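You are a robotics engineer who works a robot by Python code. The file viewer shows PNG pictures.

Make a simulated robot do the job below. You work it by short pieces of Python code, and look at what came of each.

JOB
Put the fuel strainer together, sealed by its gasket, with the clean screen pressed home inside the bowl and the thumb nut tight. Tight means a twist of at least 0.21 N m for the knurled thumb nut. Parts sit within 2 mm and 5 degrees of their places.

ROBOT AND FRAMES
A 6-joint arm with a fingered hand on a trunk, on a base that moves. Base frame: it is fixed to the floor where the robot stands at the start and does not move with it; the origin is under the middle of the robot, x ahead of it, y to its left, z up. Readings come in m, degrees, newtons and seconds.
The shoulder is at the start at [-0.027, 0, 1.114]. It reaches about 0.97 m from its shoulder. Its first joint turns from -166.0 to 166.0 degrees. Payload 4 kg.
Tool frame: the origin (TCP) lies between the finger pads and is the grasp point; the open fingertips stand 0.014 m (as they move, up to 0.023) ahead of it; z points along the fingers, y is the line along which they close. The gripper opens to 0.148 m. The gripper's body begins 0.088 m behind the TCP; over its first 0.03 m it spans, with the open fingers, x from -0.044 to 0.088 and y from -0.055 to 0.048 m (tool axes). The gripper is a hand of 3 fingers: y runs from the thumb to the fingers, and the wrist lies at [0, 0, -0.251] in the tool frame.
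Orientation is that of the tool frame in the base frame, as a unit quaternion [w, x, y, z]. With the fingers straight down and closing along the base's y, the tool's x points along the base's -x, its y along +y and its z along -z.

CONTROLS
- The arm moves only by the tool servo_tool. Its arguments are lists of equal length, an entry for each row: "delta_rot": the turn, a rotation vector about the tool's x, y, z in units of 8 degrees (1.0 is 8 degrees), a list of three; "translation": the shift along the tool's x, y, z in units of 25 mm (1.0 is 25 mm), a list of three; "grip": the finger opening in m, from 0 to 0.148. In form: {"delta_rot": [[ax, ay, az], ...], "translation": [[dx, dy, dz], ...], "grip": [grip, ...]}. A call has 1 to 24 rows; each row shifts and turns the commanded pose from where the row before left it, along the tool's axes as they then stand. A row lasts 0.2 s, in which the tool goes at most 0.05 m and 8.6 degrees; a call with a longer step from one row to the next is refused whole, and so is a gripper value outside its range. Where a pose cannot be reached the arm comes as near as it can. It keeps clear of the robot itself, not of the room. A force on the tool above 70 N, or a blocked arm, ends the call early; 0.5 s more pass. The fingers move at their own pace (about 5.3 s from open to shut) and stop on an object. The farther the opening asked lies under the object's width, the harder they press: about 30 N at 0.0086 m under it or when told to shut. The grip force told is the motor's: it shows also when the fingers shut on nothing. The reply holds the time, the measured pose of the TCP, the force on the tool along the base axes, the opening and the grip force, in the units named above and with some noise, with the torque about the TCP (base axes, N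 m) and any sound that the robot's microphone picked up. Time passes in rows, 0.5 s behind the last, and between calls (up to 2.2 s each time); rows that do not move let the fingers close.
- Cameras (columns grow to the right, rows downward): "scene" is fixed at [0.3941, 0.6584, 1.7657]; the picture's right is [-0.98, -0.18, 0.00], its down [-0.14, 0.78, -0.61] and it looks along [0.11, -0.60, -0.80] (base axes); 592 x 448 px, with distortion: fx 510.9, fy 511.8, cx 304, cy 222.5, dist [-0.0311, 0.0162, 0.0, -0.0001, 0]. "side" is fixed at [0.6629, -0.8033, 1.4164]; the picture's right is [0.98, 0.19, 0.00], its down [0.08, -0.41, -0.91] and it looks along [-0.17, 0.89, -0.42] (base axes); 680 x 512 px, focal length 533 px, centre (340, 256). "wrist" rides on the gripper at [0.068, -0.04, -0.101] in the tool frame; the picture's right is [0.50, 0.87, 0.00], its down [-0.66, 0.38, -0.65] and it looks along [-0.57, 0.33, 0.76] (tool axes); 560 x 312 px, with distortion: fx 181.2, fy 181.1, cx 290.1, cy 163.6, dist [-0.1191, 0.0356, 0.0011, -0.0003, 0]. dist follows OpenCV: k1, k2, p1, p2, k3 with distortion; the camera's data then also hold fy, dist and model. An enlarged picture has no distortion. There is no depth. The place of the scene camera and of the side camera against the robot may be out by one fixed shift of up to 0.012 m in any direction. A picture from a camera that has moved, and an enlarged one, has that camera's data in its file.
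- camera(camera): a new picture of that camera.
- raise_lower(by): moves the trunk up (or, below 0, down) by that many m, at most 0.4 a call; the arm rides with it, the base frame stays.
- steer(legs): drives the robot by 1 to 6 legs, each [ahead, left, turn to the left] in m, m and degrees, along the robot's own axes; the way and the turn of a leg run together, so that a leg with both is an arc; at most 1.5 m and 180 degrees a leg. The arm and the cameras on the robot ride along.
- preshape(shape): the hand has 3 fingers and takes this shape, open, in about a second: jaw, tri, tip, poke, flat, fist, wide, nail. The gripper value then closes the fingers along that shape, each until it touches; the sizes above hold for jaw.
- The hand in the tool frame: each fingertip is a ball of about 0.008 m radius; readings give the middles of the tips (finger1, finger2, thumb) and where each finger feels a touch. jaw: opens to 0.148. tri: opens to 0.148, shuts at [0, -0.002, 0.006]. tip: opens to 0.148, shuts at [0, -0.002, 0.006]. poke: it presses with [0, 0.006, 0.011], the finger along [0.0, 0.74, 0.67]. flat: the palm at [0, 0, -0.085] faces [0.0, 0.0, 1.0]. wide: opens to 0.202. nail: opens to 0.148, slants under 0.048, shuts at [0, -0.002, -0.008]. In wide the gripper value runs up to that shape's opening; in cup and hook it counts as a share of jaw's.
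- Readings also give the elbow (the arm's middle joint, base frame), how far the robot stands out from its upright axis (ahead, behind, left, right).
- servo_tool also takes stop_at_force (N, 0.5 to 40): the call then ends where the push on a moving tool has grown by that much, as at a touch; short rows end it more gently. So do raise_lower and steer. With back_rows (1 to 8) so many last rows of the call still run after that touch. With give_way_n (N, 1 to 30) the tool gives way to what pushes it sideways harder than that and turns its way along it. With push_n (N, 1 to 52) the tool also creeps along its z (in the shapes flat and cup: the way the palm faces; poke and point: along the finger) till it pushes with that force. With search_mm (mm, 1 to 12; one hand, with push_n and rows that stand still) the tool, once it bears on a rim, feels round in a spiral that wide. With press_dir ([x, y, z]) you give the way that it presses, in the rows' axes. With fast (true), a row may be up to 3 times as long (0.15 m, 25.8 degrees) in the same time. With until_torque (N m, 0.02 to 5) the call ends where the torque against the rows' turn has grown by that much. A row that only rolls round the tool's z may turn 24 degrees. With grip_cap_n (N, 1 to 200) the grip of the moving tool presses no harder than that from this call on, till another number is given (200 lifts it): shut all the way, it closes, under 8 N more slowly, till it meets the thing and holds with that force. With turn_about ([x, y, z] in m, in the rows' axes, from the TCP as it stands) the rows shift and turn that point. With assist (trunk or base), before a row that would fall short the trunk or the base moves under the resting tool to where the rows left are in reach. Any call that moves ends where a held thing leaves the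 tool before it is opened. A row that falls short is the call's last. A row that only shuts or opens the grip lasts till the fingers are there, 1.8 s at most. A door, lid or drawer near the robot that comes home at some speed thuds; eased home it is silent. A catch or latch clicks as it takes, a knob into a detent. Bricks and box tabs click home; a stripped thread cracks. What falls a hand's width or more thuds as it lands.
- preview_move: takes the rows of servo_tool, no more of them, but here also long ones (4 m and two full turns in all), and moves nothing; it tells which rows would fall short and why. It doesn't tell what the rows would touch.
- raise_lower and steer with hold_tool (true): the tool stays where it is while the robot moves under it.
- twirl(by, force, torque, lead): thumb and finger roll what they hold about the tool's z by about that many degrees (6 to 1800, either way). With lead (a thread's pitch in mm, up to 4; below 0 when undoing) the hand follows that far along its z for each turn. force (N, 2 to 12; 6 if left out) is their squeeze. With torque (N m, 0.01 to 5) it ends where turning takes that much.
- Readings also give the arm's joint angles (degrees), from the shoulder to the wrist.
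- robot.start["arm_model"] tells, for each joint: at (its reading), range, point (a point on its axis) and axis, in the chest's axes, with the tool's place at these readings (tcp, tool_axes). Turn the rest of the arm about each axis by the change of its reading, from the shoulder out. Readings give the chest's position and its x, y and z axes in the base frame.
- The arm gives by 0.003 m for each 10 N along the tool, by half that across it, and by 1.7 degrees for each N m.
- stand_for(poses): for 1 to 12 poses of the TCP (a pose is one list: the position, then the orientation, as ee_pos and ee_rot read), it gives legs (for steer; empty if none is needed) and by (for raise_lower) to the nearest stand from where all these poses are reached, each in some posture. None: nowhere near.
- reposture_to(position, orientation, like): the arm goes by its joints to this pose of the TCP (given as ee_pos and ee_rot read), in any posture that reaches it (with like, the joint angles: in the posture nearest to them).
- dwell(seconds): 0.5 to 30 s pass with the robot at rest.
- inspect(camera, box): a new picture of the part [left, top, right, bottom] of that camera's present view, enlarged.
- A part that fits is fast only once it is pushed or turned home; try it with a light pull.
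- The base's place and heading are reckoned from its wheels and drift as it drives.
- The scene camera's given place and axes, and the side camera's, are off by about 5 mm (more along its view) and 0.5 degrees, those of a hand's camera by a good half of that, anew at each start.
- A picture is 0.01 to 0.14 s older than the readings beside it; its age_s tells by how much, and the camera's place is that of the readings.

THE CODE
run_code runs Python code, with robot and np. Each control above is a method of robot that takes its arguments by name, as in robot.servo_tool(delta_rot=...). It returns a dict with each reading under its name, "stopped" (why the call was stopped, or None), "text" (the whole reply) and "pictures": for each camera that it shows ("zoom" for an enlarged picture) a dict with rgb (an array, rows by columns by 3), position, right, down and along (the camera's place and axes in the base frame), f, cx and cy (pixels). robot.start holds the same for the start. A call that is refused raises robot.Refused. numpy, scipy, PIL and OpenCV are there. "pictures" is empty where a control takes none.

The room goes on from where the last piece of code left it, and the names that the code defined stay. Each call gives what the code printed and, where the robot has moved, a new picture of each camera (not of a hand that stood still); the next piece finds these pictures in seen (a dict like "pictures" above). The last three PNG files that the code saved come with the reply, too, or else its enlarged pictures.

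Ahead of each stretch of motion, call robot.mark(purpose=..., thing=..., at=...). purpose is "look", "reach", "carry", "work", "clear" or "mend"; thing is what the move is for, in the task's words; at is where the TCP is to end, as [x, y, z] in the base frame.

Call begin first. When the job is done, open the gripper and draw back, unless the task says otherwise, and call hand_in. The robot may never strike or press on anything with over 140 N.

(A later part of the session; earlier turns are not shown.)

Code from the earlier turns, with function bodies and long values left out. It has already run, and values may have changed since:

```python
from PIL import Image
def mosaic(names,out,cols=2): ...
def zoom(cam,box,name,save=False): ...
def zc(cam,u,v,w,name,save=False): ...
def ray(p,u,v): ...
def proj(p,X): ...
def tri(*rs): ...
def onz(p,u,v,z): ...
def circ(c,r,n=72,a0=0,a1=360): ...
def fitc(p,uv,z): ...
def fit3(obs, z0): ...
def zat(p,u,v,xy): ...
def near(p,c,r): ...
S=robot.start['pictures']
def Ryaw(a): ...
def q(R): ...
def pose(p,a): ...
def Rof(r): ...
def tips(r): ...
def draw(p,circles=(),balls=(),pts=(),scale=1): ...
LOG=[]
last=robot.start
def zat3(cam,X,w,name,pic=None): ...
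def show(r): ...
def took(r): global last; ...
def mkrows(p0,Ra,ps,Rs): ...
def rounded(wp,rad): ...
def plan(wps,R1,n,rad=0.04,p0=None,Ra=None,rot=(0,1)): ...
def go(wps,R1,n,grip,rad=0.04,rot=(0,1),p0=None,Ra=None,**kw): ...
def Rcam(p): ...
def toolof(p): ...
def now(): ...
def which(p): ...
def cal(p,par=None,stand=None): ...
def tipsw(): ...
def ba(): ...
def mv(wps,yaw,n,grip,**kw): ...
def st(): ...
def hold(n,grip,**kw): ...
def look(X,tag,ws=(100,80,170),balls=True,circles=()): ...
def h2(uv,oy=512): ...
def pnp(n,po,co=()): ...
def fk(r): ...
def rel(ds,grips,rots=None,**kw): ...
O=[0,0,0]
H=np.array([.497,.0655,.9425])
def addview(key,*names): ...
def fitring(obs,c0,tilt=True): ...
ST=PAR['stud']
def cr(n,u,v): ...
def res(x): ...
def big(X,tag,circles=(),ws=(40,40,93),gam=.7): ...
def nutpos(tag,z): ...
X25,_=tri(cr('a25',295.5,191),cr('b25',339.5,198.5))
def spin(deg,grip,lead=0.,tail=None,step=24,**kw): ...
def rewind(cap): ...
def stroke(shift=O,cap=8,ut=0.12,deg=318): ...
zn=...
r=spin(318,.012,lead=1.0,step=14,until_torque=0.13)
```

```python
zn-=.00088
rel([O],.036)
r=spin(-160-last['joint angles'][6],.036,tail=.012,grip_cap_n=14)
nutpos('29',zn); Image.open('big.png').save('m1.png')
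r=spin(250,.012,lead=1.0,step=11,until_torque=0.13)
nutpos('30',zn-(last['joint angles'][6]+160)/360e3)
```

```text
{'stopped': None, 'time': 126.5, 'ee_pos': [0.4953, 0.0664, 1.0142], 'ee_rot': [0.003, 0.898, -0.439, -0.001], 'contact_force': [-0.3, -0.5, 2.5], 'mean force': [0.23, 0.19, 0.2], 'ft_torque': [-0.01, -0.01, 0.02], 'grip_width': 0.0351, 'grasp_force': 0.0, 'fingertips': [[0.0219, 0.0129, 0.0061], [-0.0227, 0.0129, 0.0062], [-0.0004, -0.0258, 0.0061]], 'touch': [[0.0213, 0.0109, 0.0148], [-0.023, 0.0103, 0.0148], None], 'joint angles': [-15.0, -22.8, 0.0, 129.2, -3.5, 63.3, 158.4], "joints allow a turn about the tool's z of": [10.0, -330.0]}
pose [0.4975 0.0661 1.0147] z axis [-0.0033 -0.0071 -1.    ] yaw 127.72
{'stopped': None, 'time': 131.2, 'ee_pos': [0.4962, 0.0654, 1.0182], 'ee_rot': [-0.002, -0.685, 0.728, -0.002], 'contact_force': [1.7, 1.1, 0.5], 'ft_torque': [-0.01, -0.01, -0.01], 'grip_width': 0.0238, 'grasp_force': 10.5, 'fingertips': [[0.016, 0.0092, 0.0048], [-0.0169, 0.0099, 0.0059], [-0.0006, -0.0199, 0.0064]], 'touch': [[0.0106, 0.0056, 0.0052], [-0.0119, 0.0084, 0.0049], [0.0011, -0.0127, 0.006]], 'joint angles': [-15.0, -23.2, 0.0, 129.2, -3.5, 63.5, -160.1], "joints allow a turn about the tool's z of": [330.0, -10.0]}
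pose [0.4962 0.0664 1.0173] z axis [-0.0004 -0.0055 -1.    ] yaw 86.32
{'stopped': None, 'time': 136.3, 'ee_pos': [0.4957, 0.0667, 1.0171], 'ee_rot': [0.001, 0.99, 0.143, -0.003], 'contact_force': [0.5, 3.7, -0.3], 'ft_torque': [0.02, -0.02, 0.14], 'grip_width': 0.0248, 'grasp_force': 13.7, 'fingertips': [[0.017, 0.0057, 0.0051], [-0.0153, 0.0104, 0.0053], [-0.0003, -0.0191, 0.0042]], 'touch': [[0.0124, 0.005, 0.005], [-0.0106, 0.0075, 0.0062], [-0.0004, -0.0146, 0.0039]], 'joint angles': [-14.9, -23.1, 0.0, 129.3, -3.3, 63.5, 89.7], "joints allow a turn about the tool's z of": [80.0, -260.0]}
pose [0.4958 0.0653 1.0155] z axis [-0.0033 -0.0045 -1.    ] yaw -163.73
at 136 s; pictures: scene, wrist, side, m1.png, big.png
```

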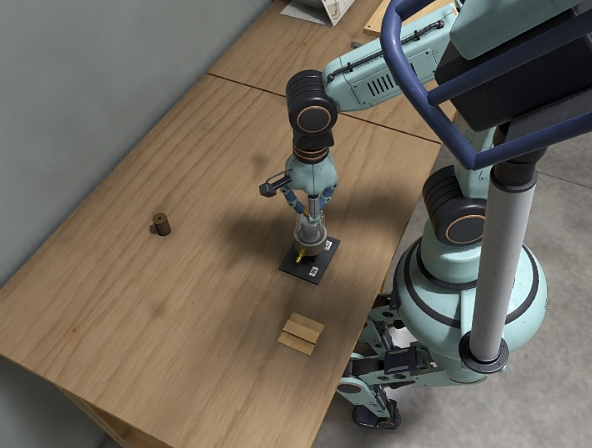

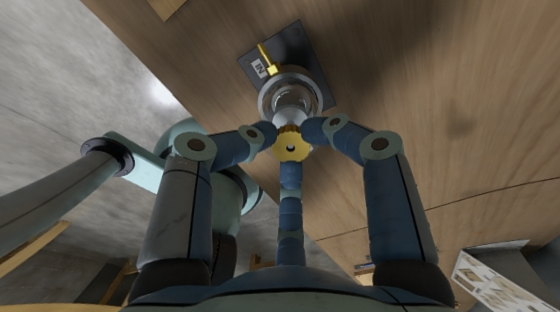

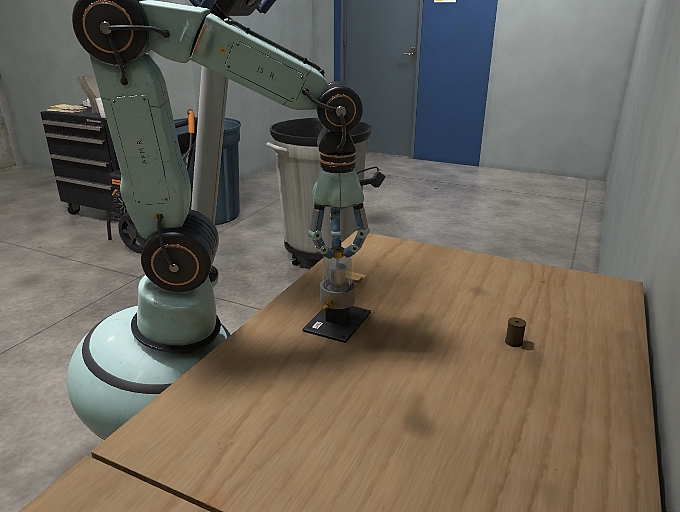

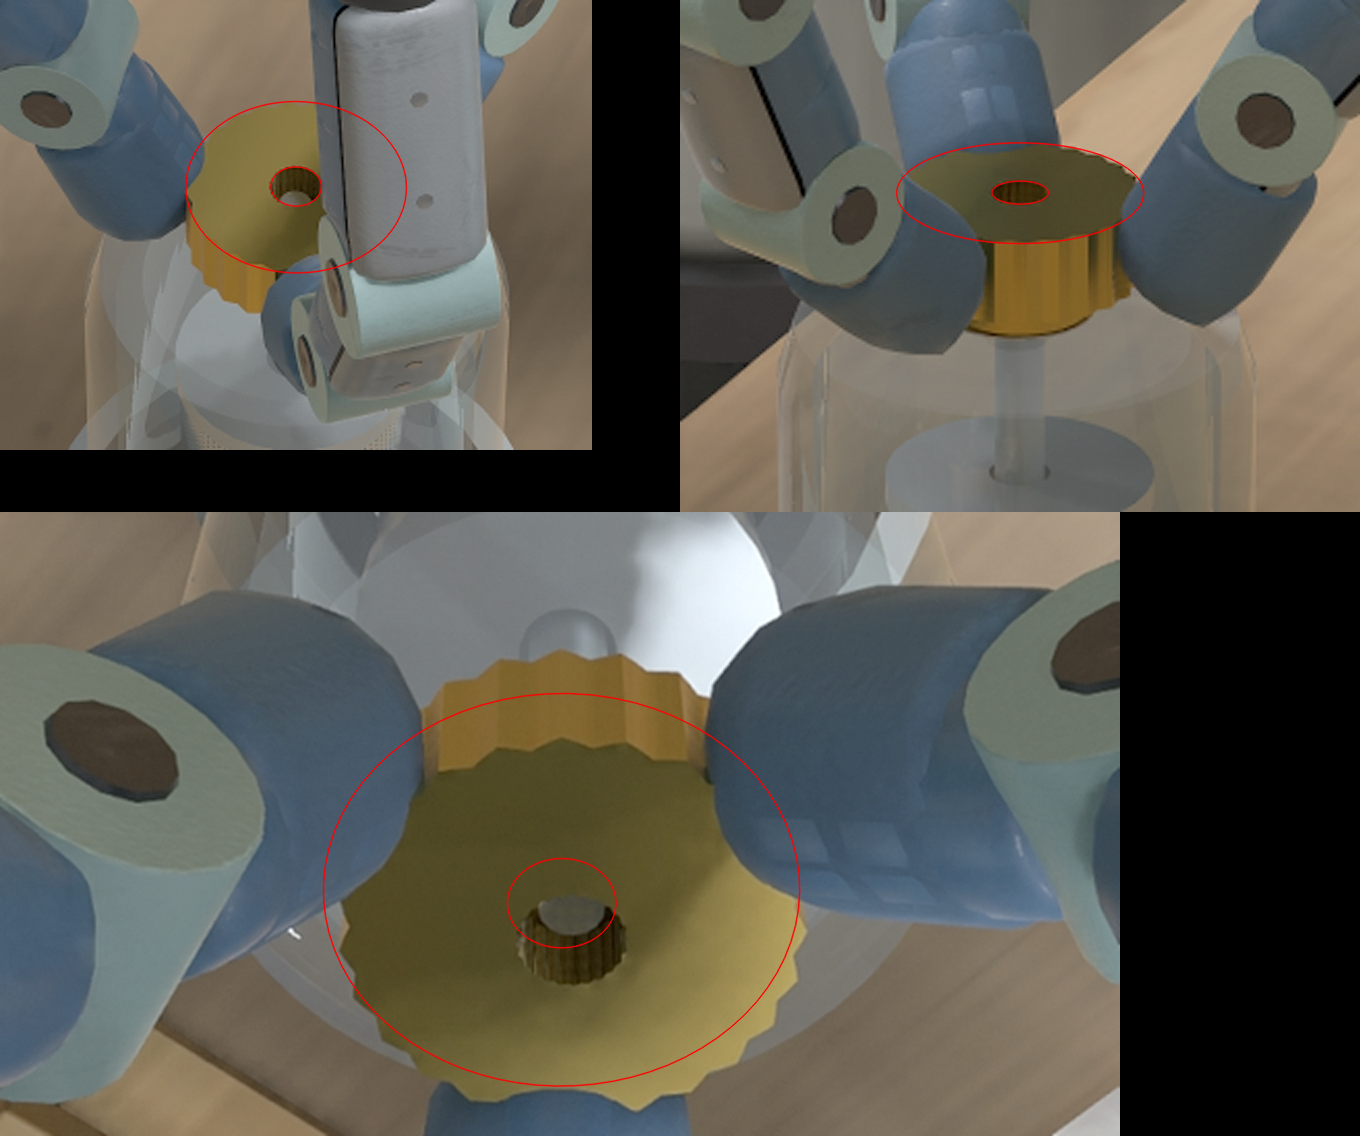

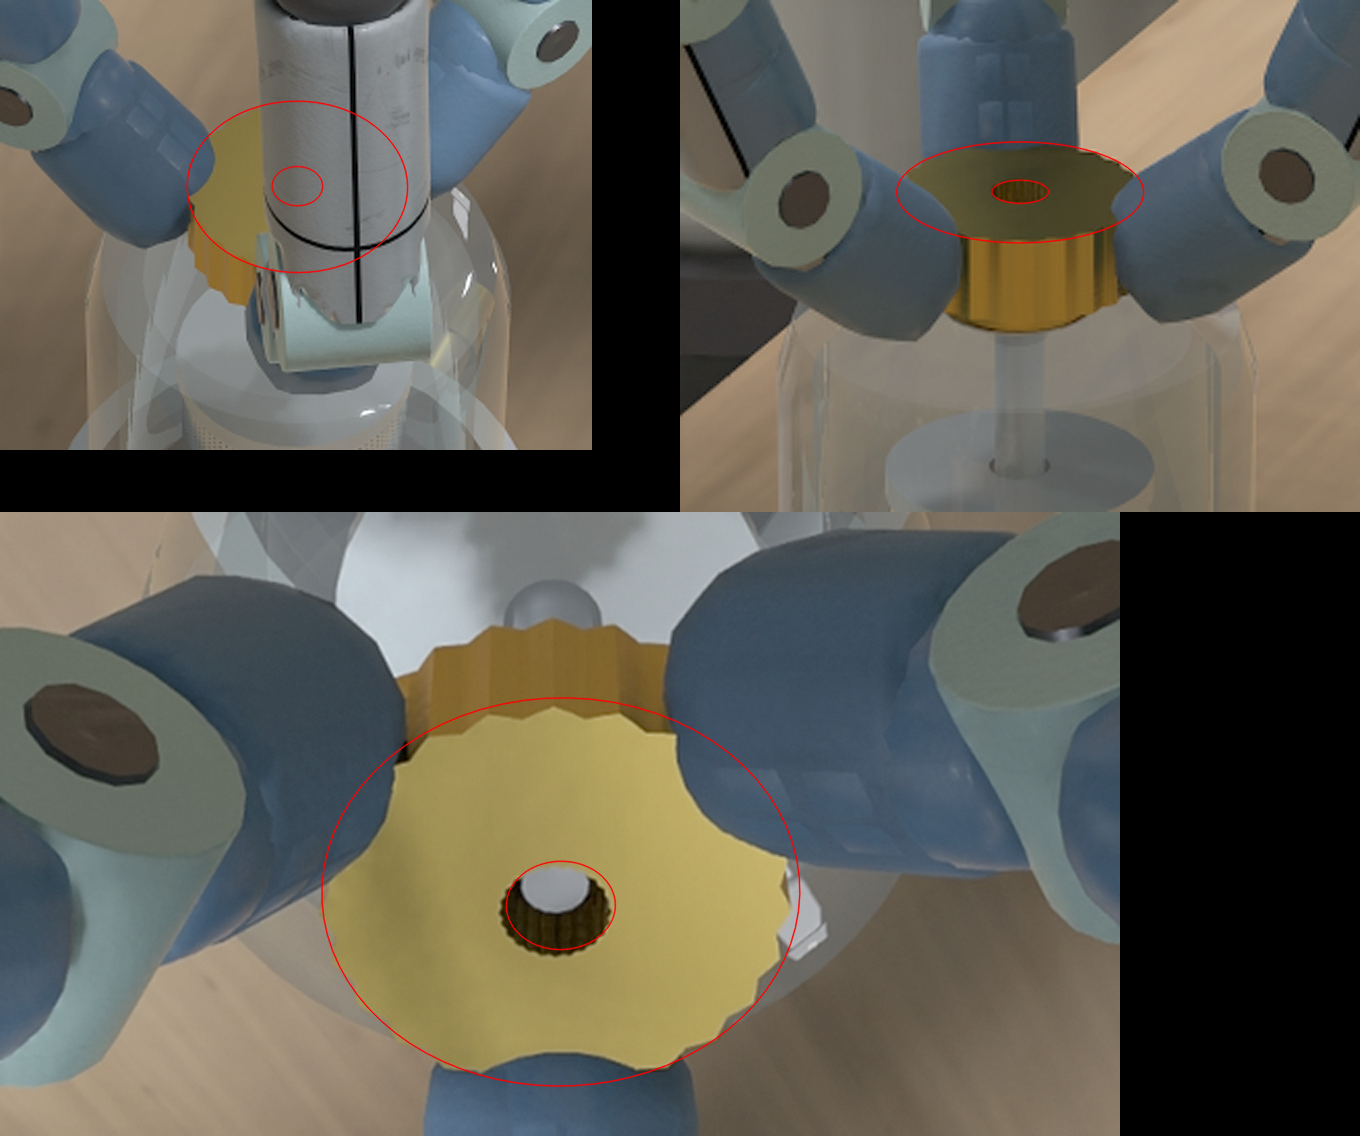

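```python
r=spin(74,.012,lead=1.0,step=4,until_torque=0.16,grip_cap_n=18); print(r['text'])
nutpos('31',zn-(last['joint angles'][6]+160)/360e3)
```

```text
{'stopped': 'stopped in row 11: the torque grew by the amount asked; the commanded pose is now the measured one', 'time': 139.5, 'ee_pos': [0.4967, 0.0673, 1.0169], 'ee_rot': [0.0, 0.988, -0.157, 0.002], 'contact_force': [2.9, -0.1, 0.5], 'ft_torque': [-0.02, 0.0, 0.34], 'grip_width': 0.0248, 'grasp_force': 17.7, 'fingertips': [[0.0164, 0.007, 0.0044], [-0.0174, 0.0091, 0.0052], [0.0, -0.0165, 0.0045]], 'touch': [[0.0109, 0.006, 0.0058], [-0.0136, 0.007, 0.0048], [-0.001, -0.0133, 0.0046]], 'joint angles': [-15.0, -23.2, 0.0, 129.3, -3.4, 63.1, 124.4], "joints allow a turn about the tool's z of": [40.0, -290.0], 'stopped in row 11': 'the torque grew by the amount asked; the commanded pose is now the measured one'}
pose [0.4972 0.0667 1.016 ] z axis [ 0.0019 -0.0037 -1.    ] yaw 161.78
time: 139.5
ee_pos: [0.4967, 0.0673, 1.0169]
ee_rot: [0.0, 0.988, -0.157, 0.002]
contact_force: [2.9, -0.1, 0.5]
ft_torque: [-0.02, 0.0, 0.34]
grip_width: 0.0248
grasp_force: 17.7
shape: tip
fingertips: [[0.0164, 0.007, 0.0044], [-0.0174, 0.0091, 0.0052], [0.0, -0.0165, 0.0045]]
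touch: [[0.0109, 0.006, 0.0058], [-0.0136, 0.007, 0.0048], [-0.001, -0.0133, 0.0046]]
joint angles: [-15.0, -23.2, 0.0, 129.3, -3.4, 63.1, 124.4]
elbow: [0.1854, -0.0233, 1.3865]
joints allow a turn about the tool's z of: [40.0, -290.0]
trunk travel left (down, up): [-0.165, 0.152]
robot x, y, heading: [0.259, 0.0061, 0.0]
stands out: [0.344, 0.314, 0.351, 0.26]
chest position: [0.1905, 0.0081, 1.0216]
chest axes: [[0.9815, -0.0002, -0.1914], [0.0001, 1.0, -0.0001], [0.1914, 0.0001, 0.9815]]
stopped in row 11: the torque grew by the amount asked; the commanded pose is now the measured one
at 140 s; pictures: scene, wrist, side, big.png
```

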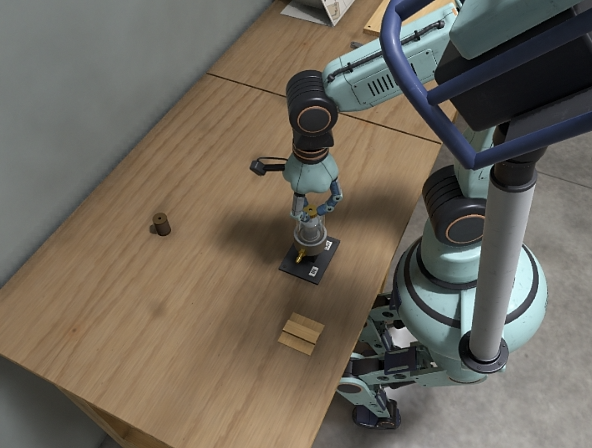

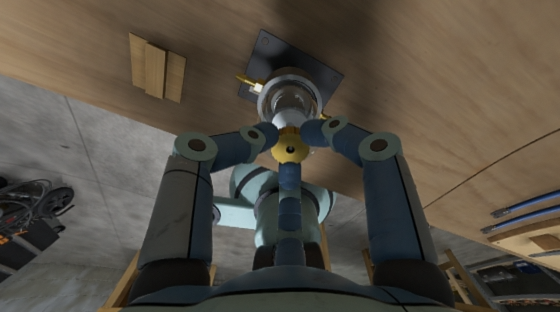

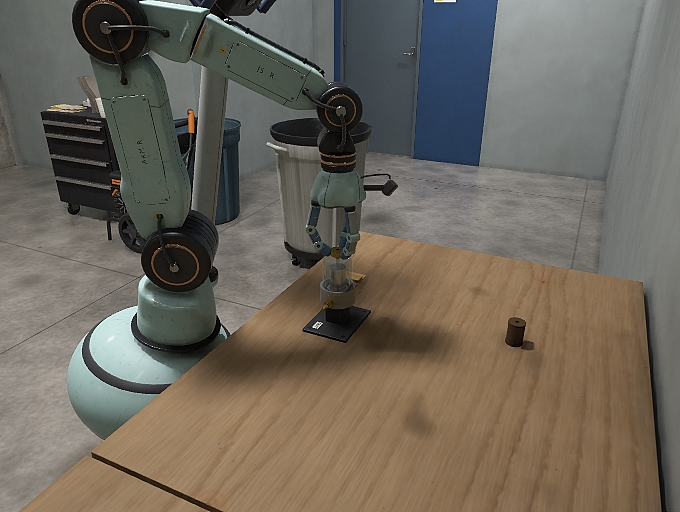

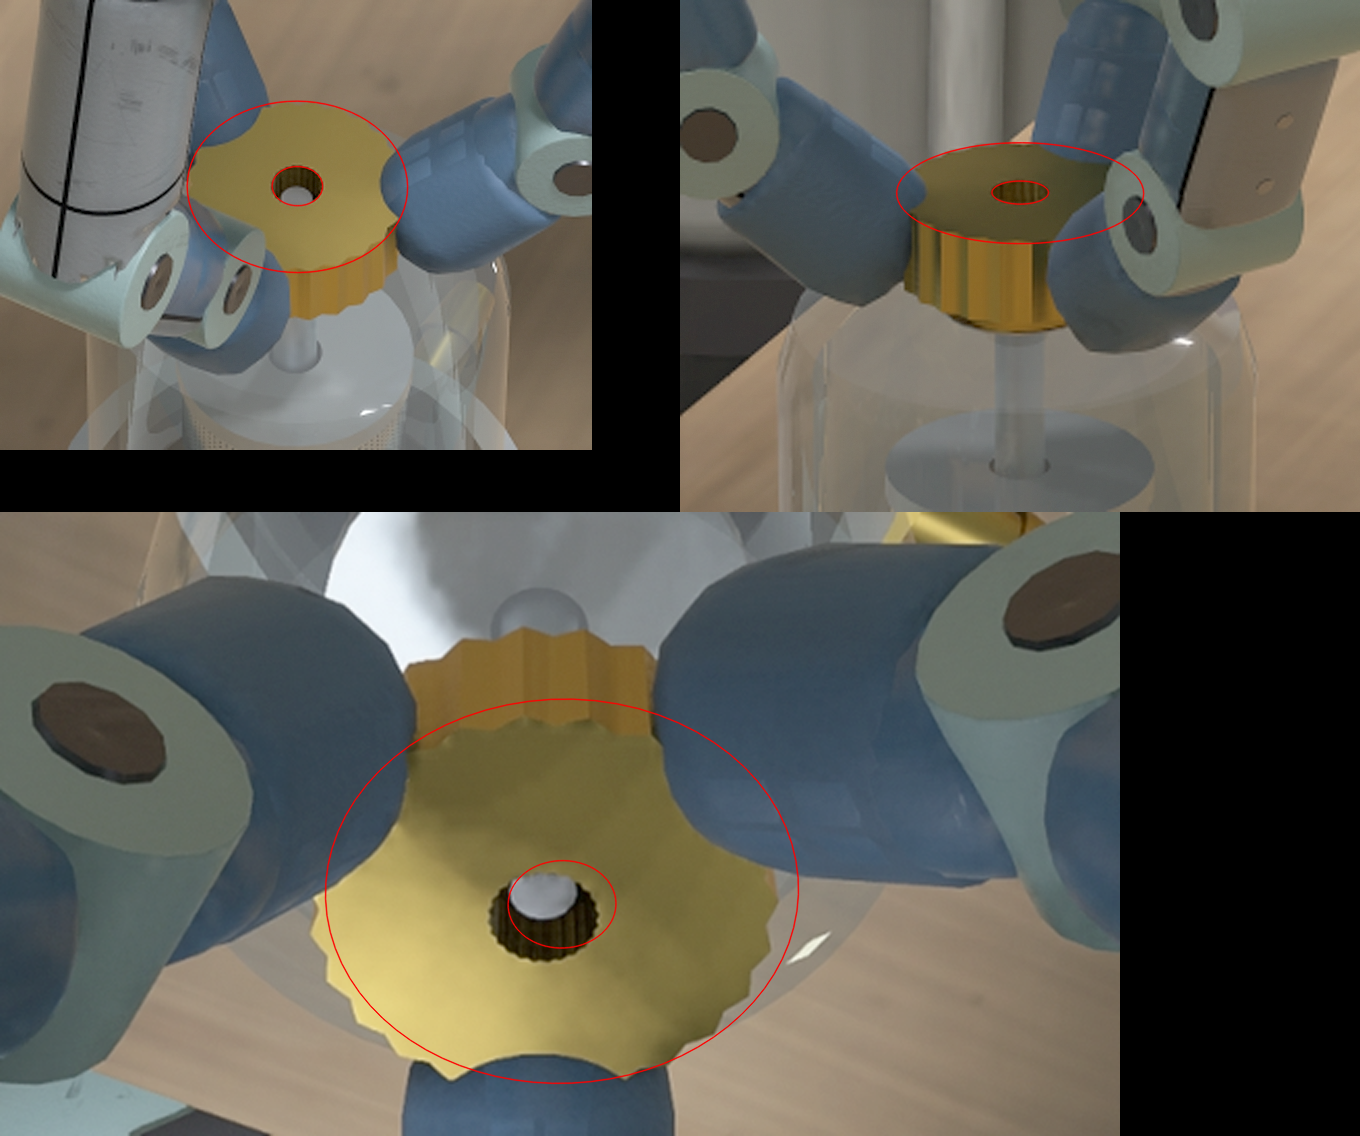

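```python
robot.mark(purpose='clear',thing='thumb nut',at=[0.496,0.066,1.14])
r=rel([[0,0,.2],[0,0,.2],O],.055)
if r['grasp_force']<1 and r['grip_width']>.04:
    r=rel([[0,0,z] for z in(6,16,26,30,26,15,5)],.075)
look(ST+[0,0,-.035],'32',(80,100,120),balls=False,circles=[(np.r_[ST[:2],.9803],.0155)])
print([ (l['time'],l['heard']) for l in LOG if 'heard' in l])
zc('scene',161,223,60,'a');zc('side',516,332,60,'b');zoom('scene',[265,295,340,365],'c');zat3('side',H+[0,0,.012],50,'d',cal(S['side']));mosaic(['a','b','c','d'],'m1')
```

```text
{'stopped': None, 'time': 141.7, 'ee_pos': [0.4963, 0.0672, 1.0172], 'ee_rot': [0.002, 0.987, -0.16, 0.001], 'contact_force': [0.1, 0.9, 0.0], 'ft_torque': [0.01, 0.01, 0.0], 'grip_width': 0.0549, 'grasp_force': 0.1, 'fingertips': [[0.0318, 0.0176, 0.0062], [-0.0312, 0.0185, 0.0061], [-0.0001, -0.0351, 0.0058]], 'joint angles': [-15.0, -23.1, 0.0, 129.3, -3.4, 63.2, 124.7], "joints allow a turn about the tool's z of": [40.0, -290.0]}
pose [0.4963 0.0661 1.016 ] z axis [ 0.0009 -0.0046 -1.    ] yaw 161.39
{'stopped': None, 'time': 143.5, 'ee_pos': [0.4962, 0.0669, 1.1409], 'ee_rot': [0.002, 0.987, -0.16, 0.002], 'contact_force': [0.2, 0.0, -0.1], 'ft_torque': [0.0, 0.02, 0.01], 'grip_width': 0.074, 'grasp_force': 0.0, 'fingertips': [[0.0393, 0.0232, 0.0063], [-0.0391, 0.0228, 0.0063], [-0.0002, -0.0446, 0.0061]], 'joint angles': [-16.7, -26.6, 0.0, 111.4, -3.3, 84.6, 125.1], "joints allow a turn about the tool's z of": [40.0, -290.0]}
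pose [0.4963 0.066  1.1399] z axis [ 0.0027 -0.003  -1.    ] yaw 161.48
[(31.0, 'snap')]
at 143 s; pictures: scene, wrist, side, look.png, m1.png
```

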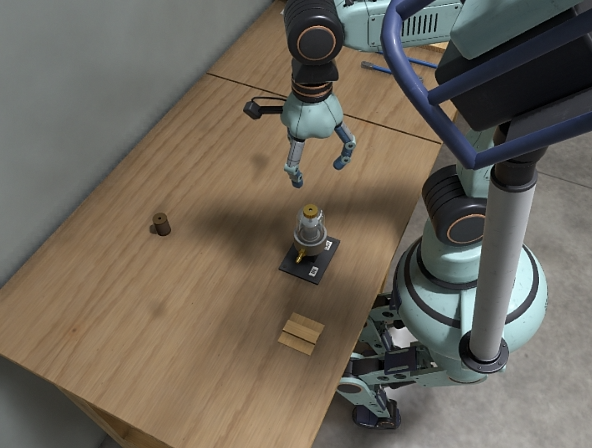

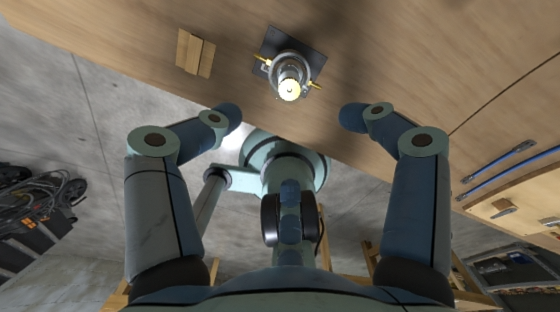

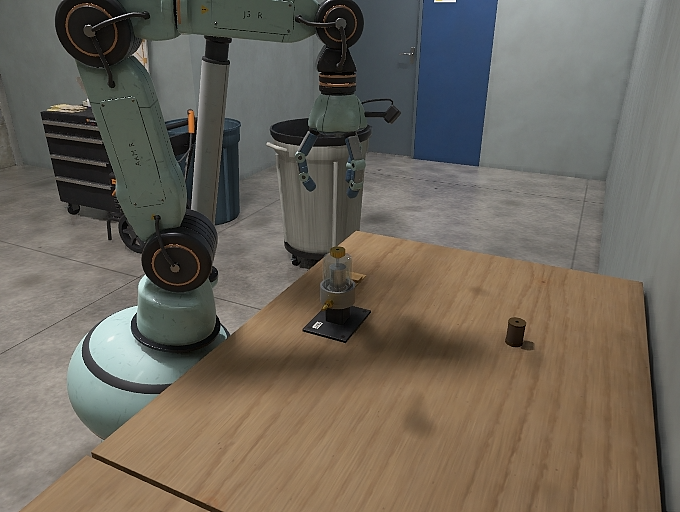

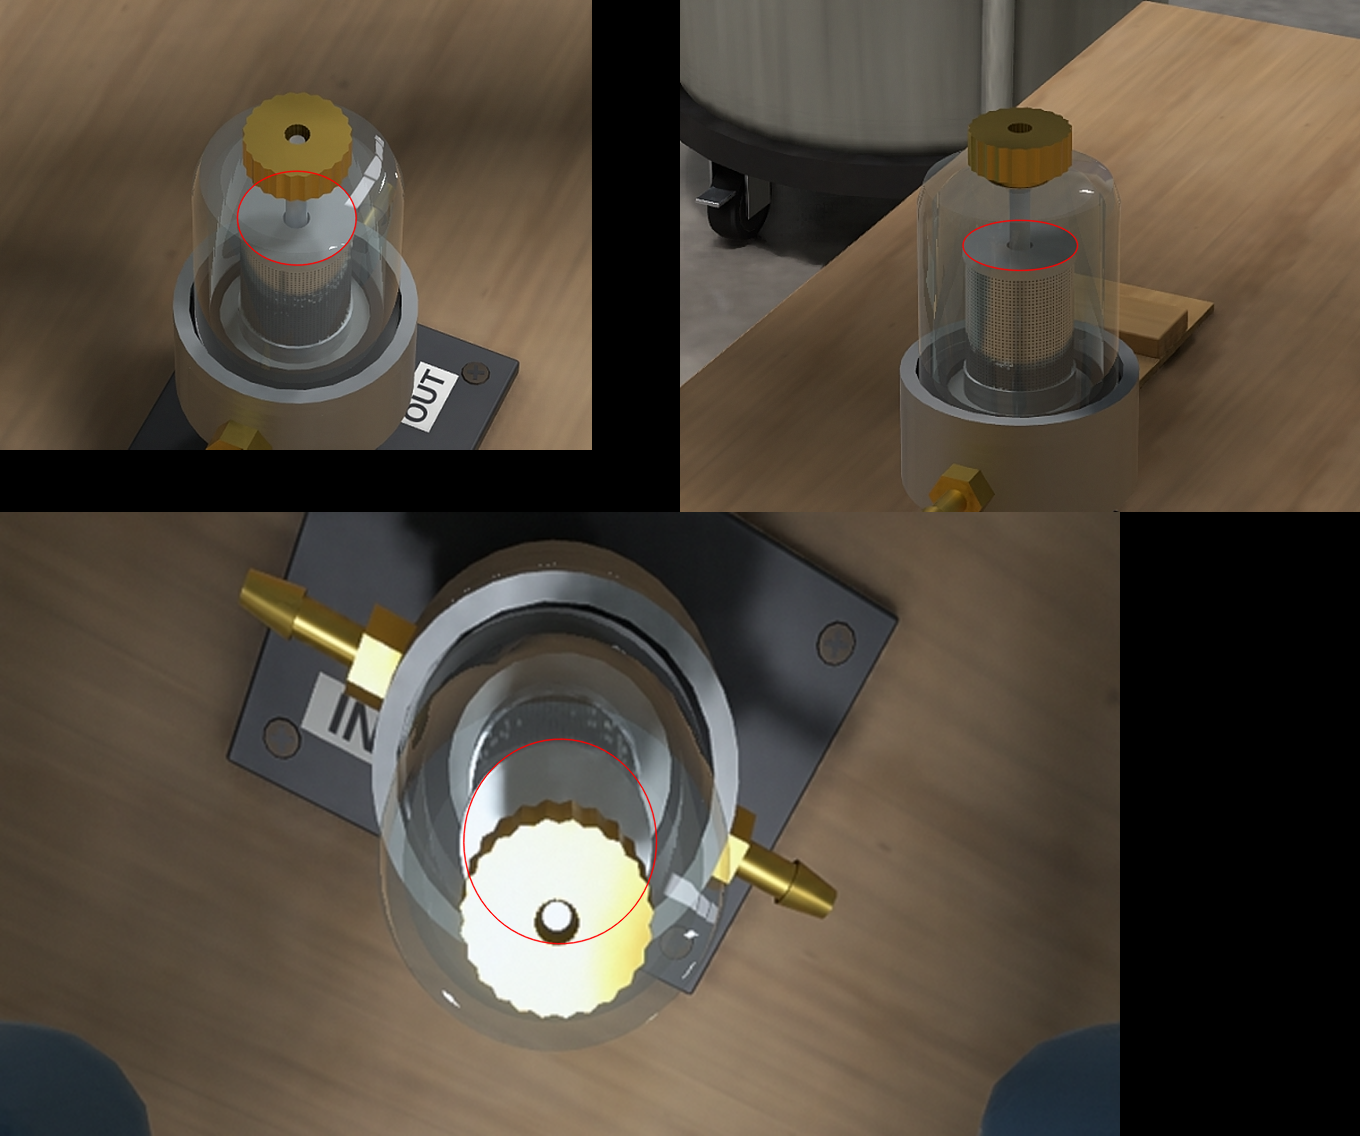

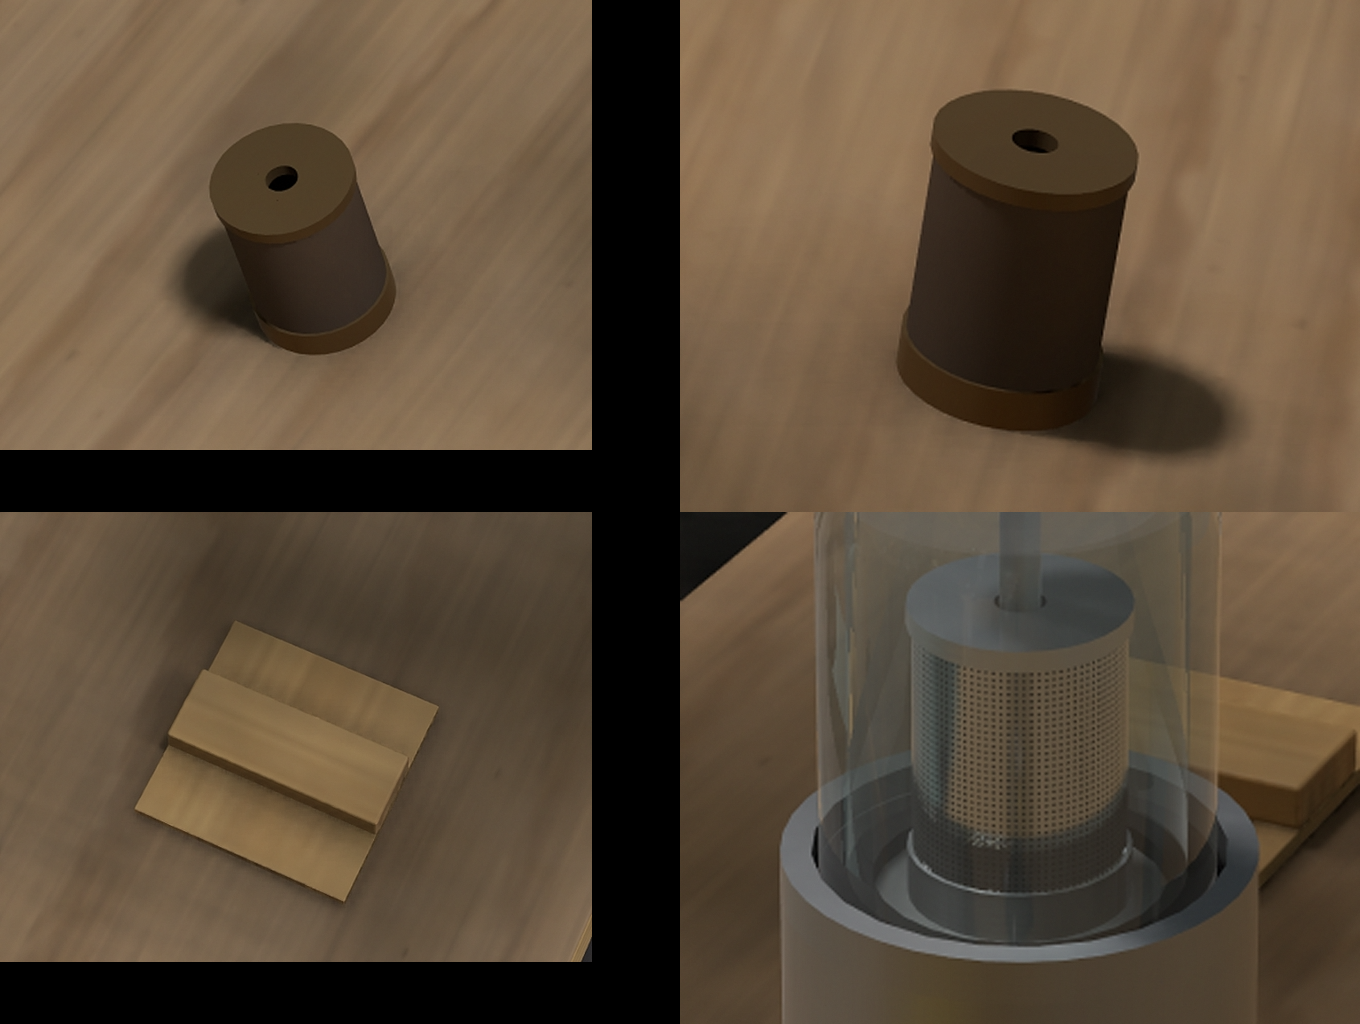

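Request:
hand_in()

```text
Handed in.
```

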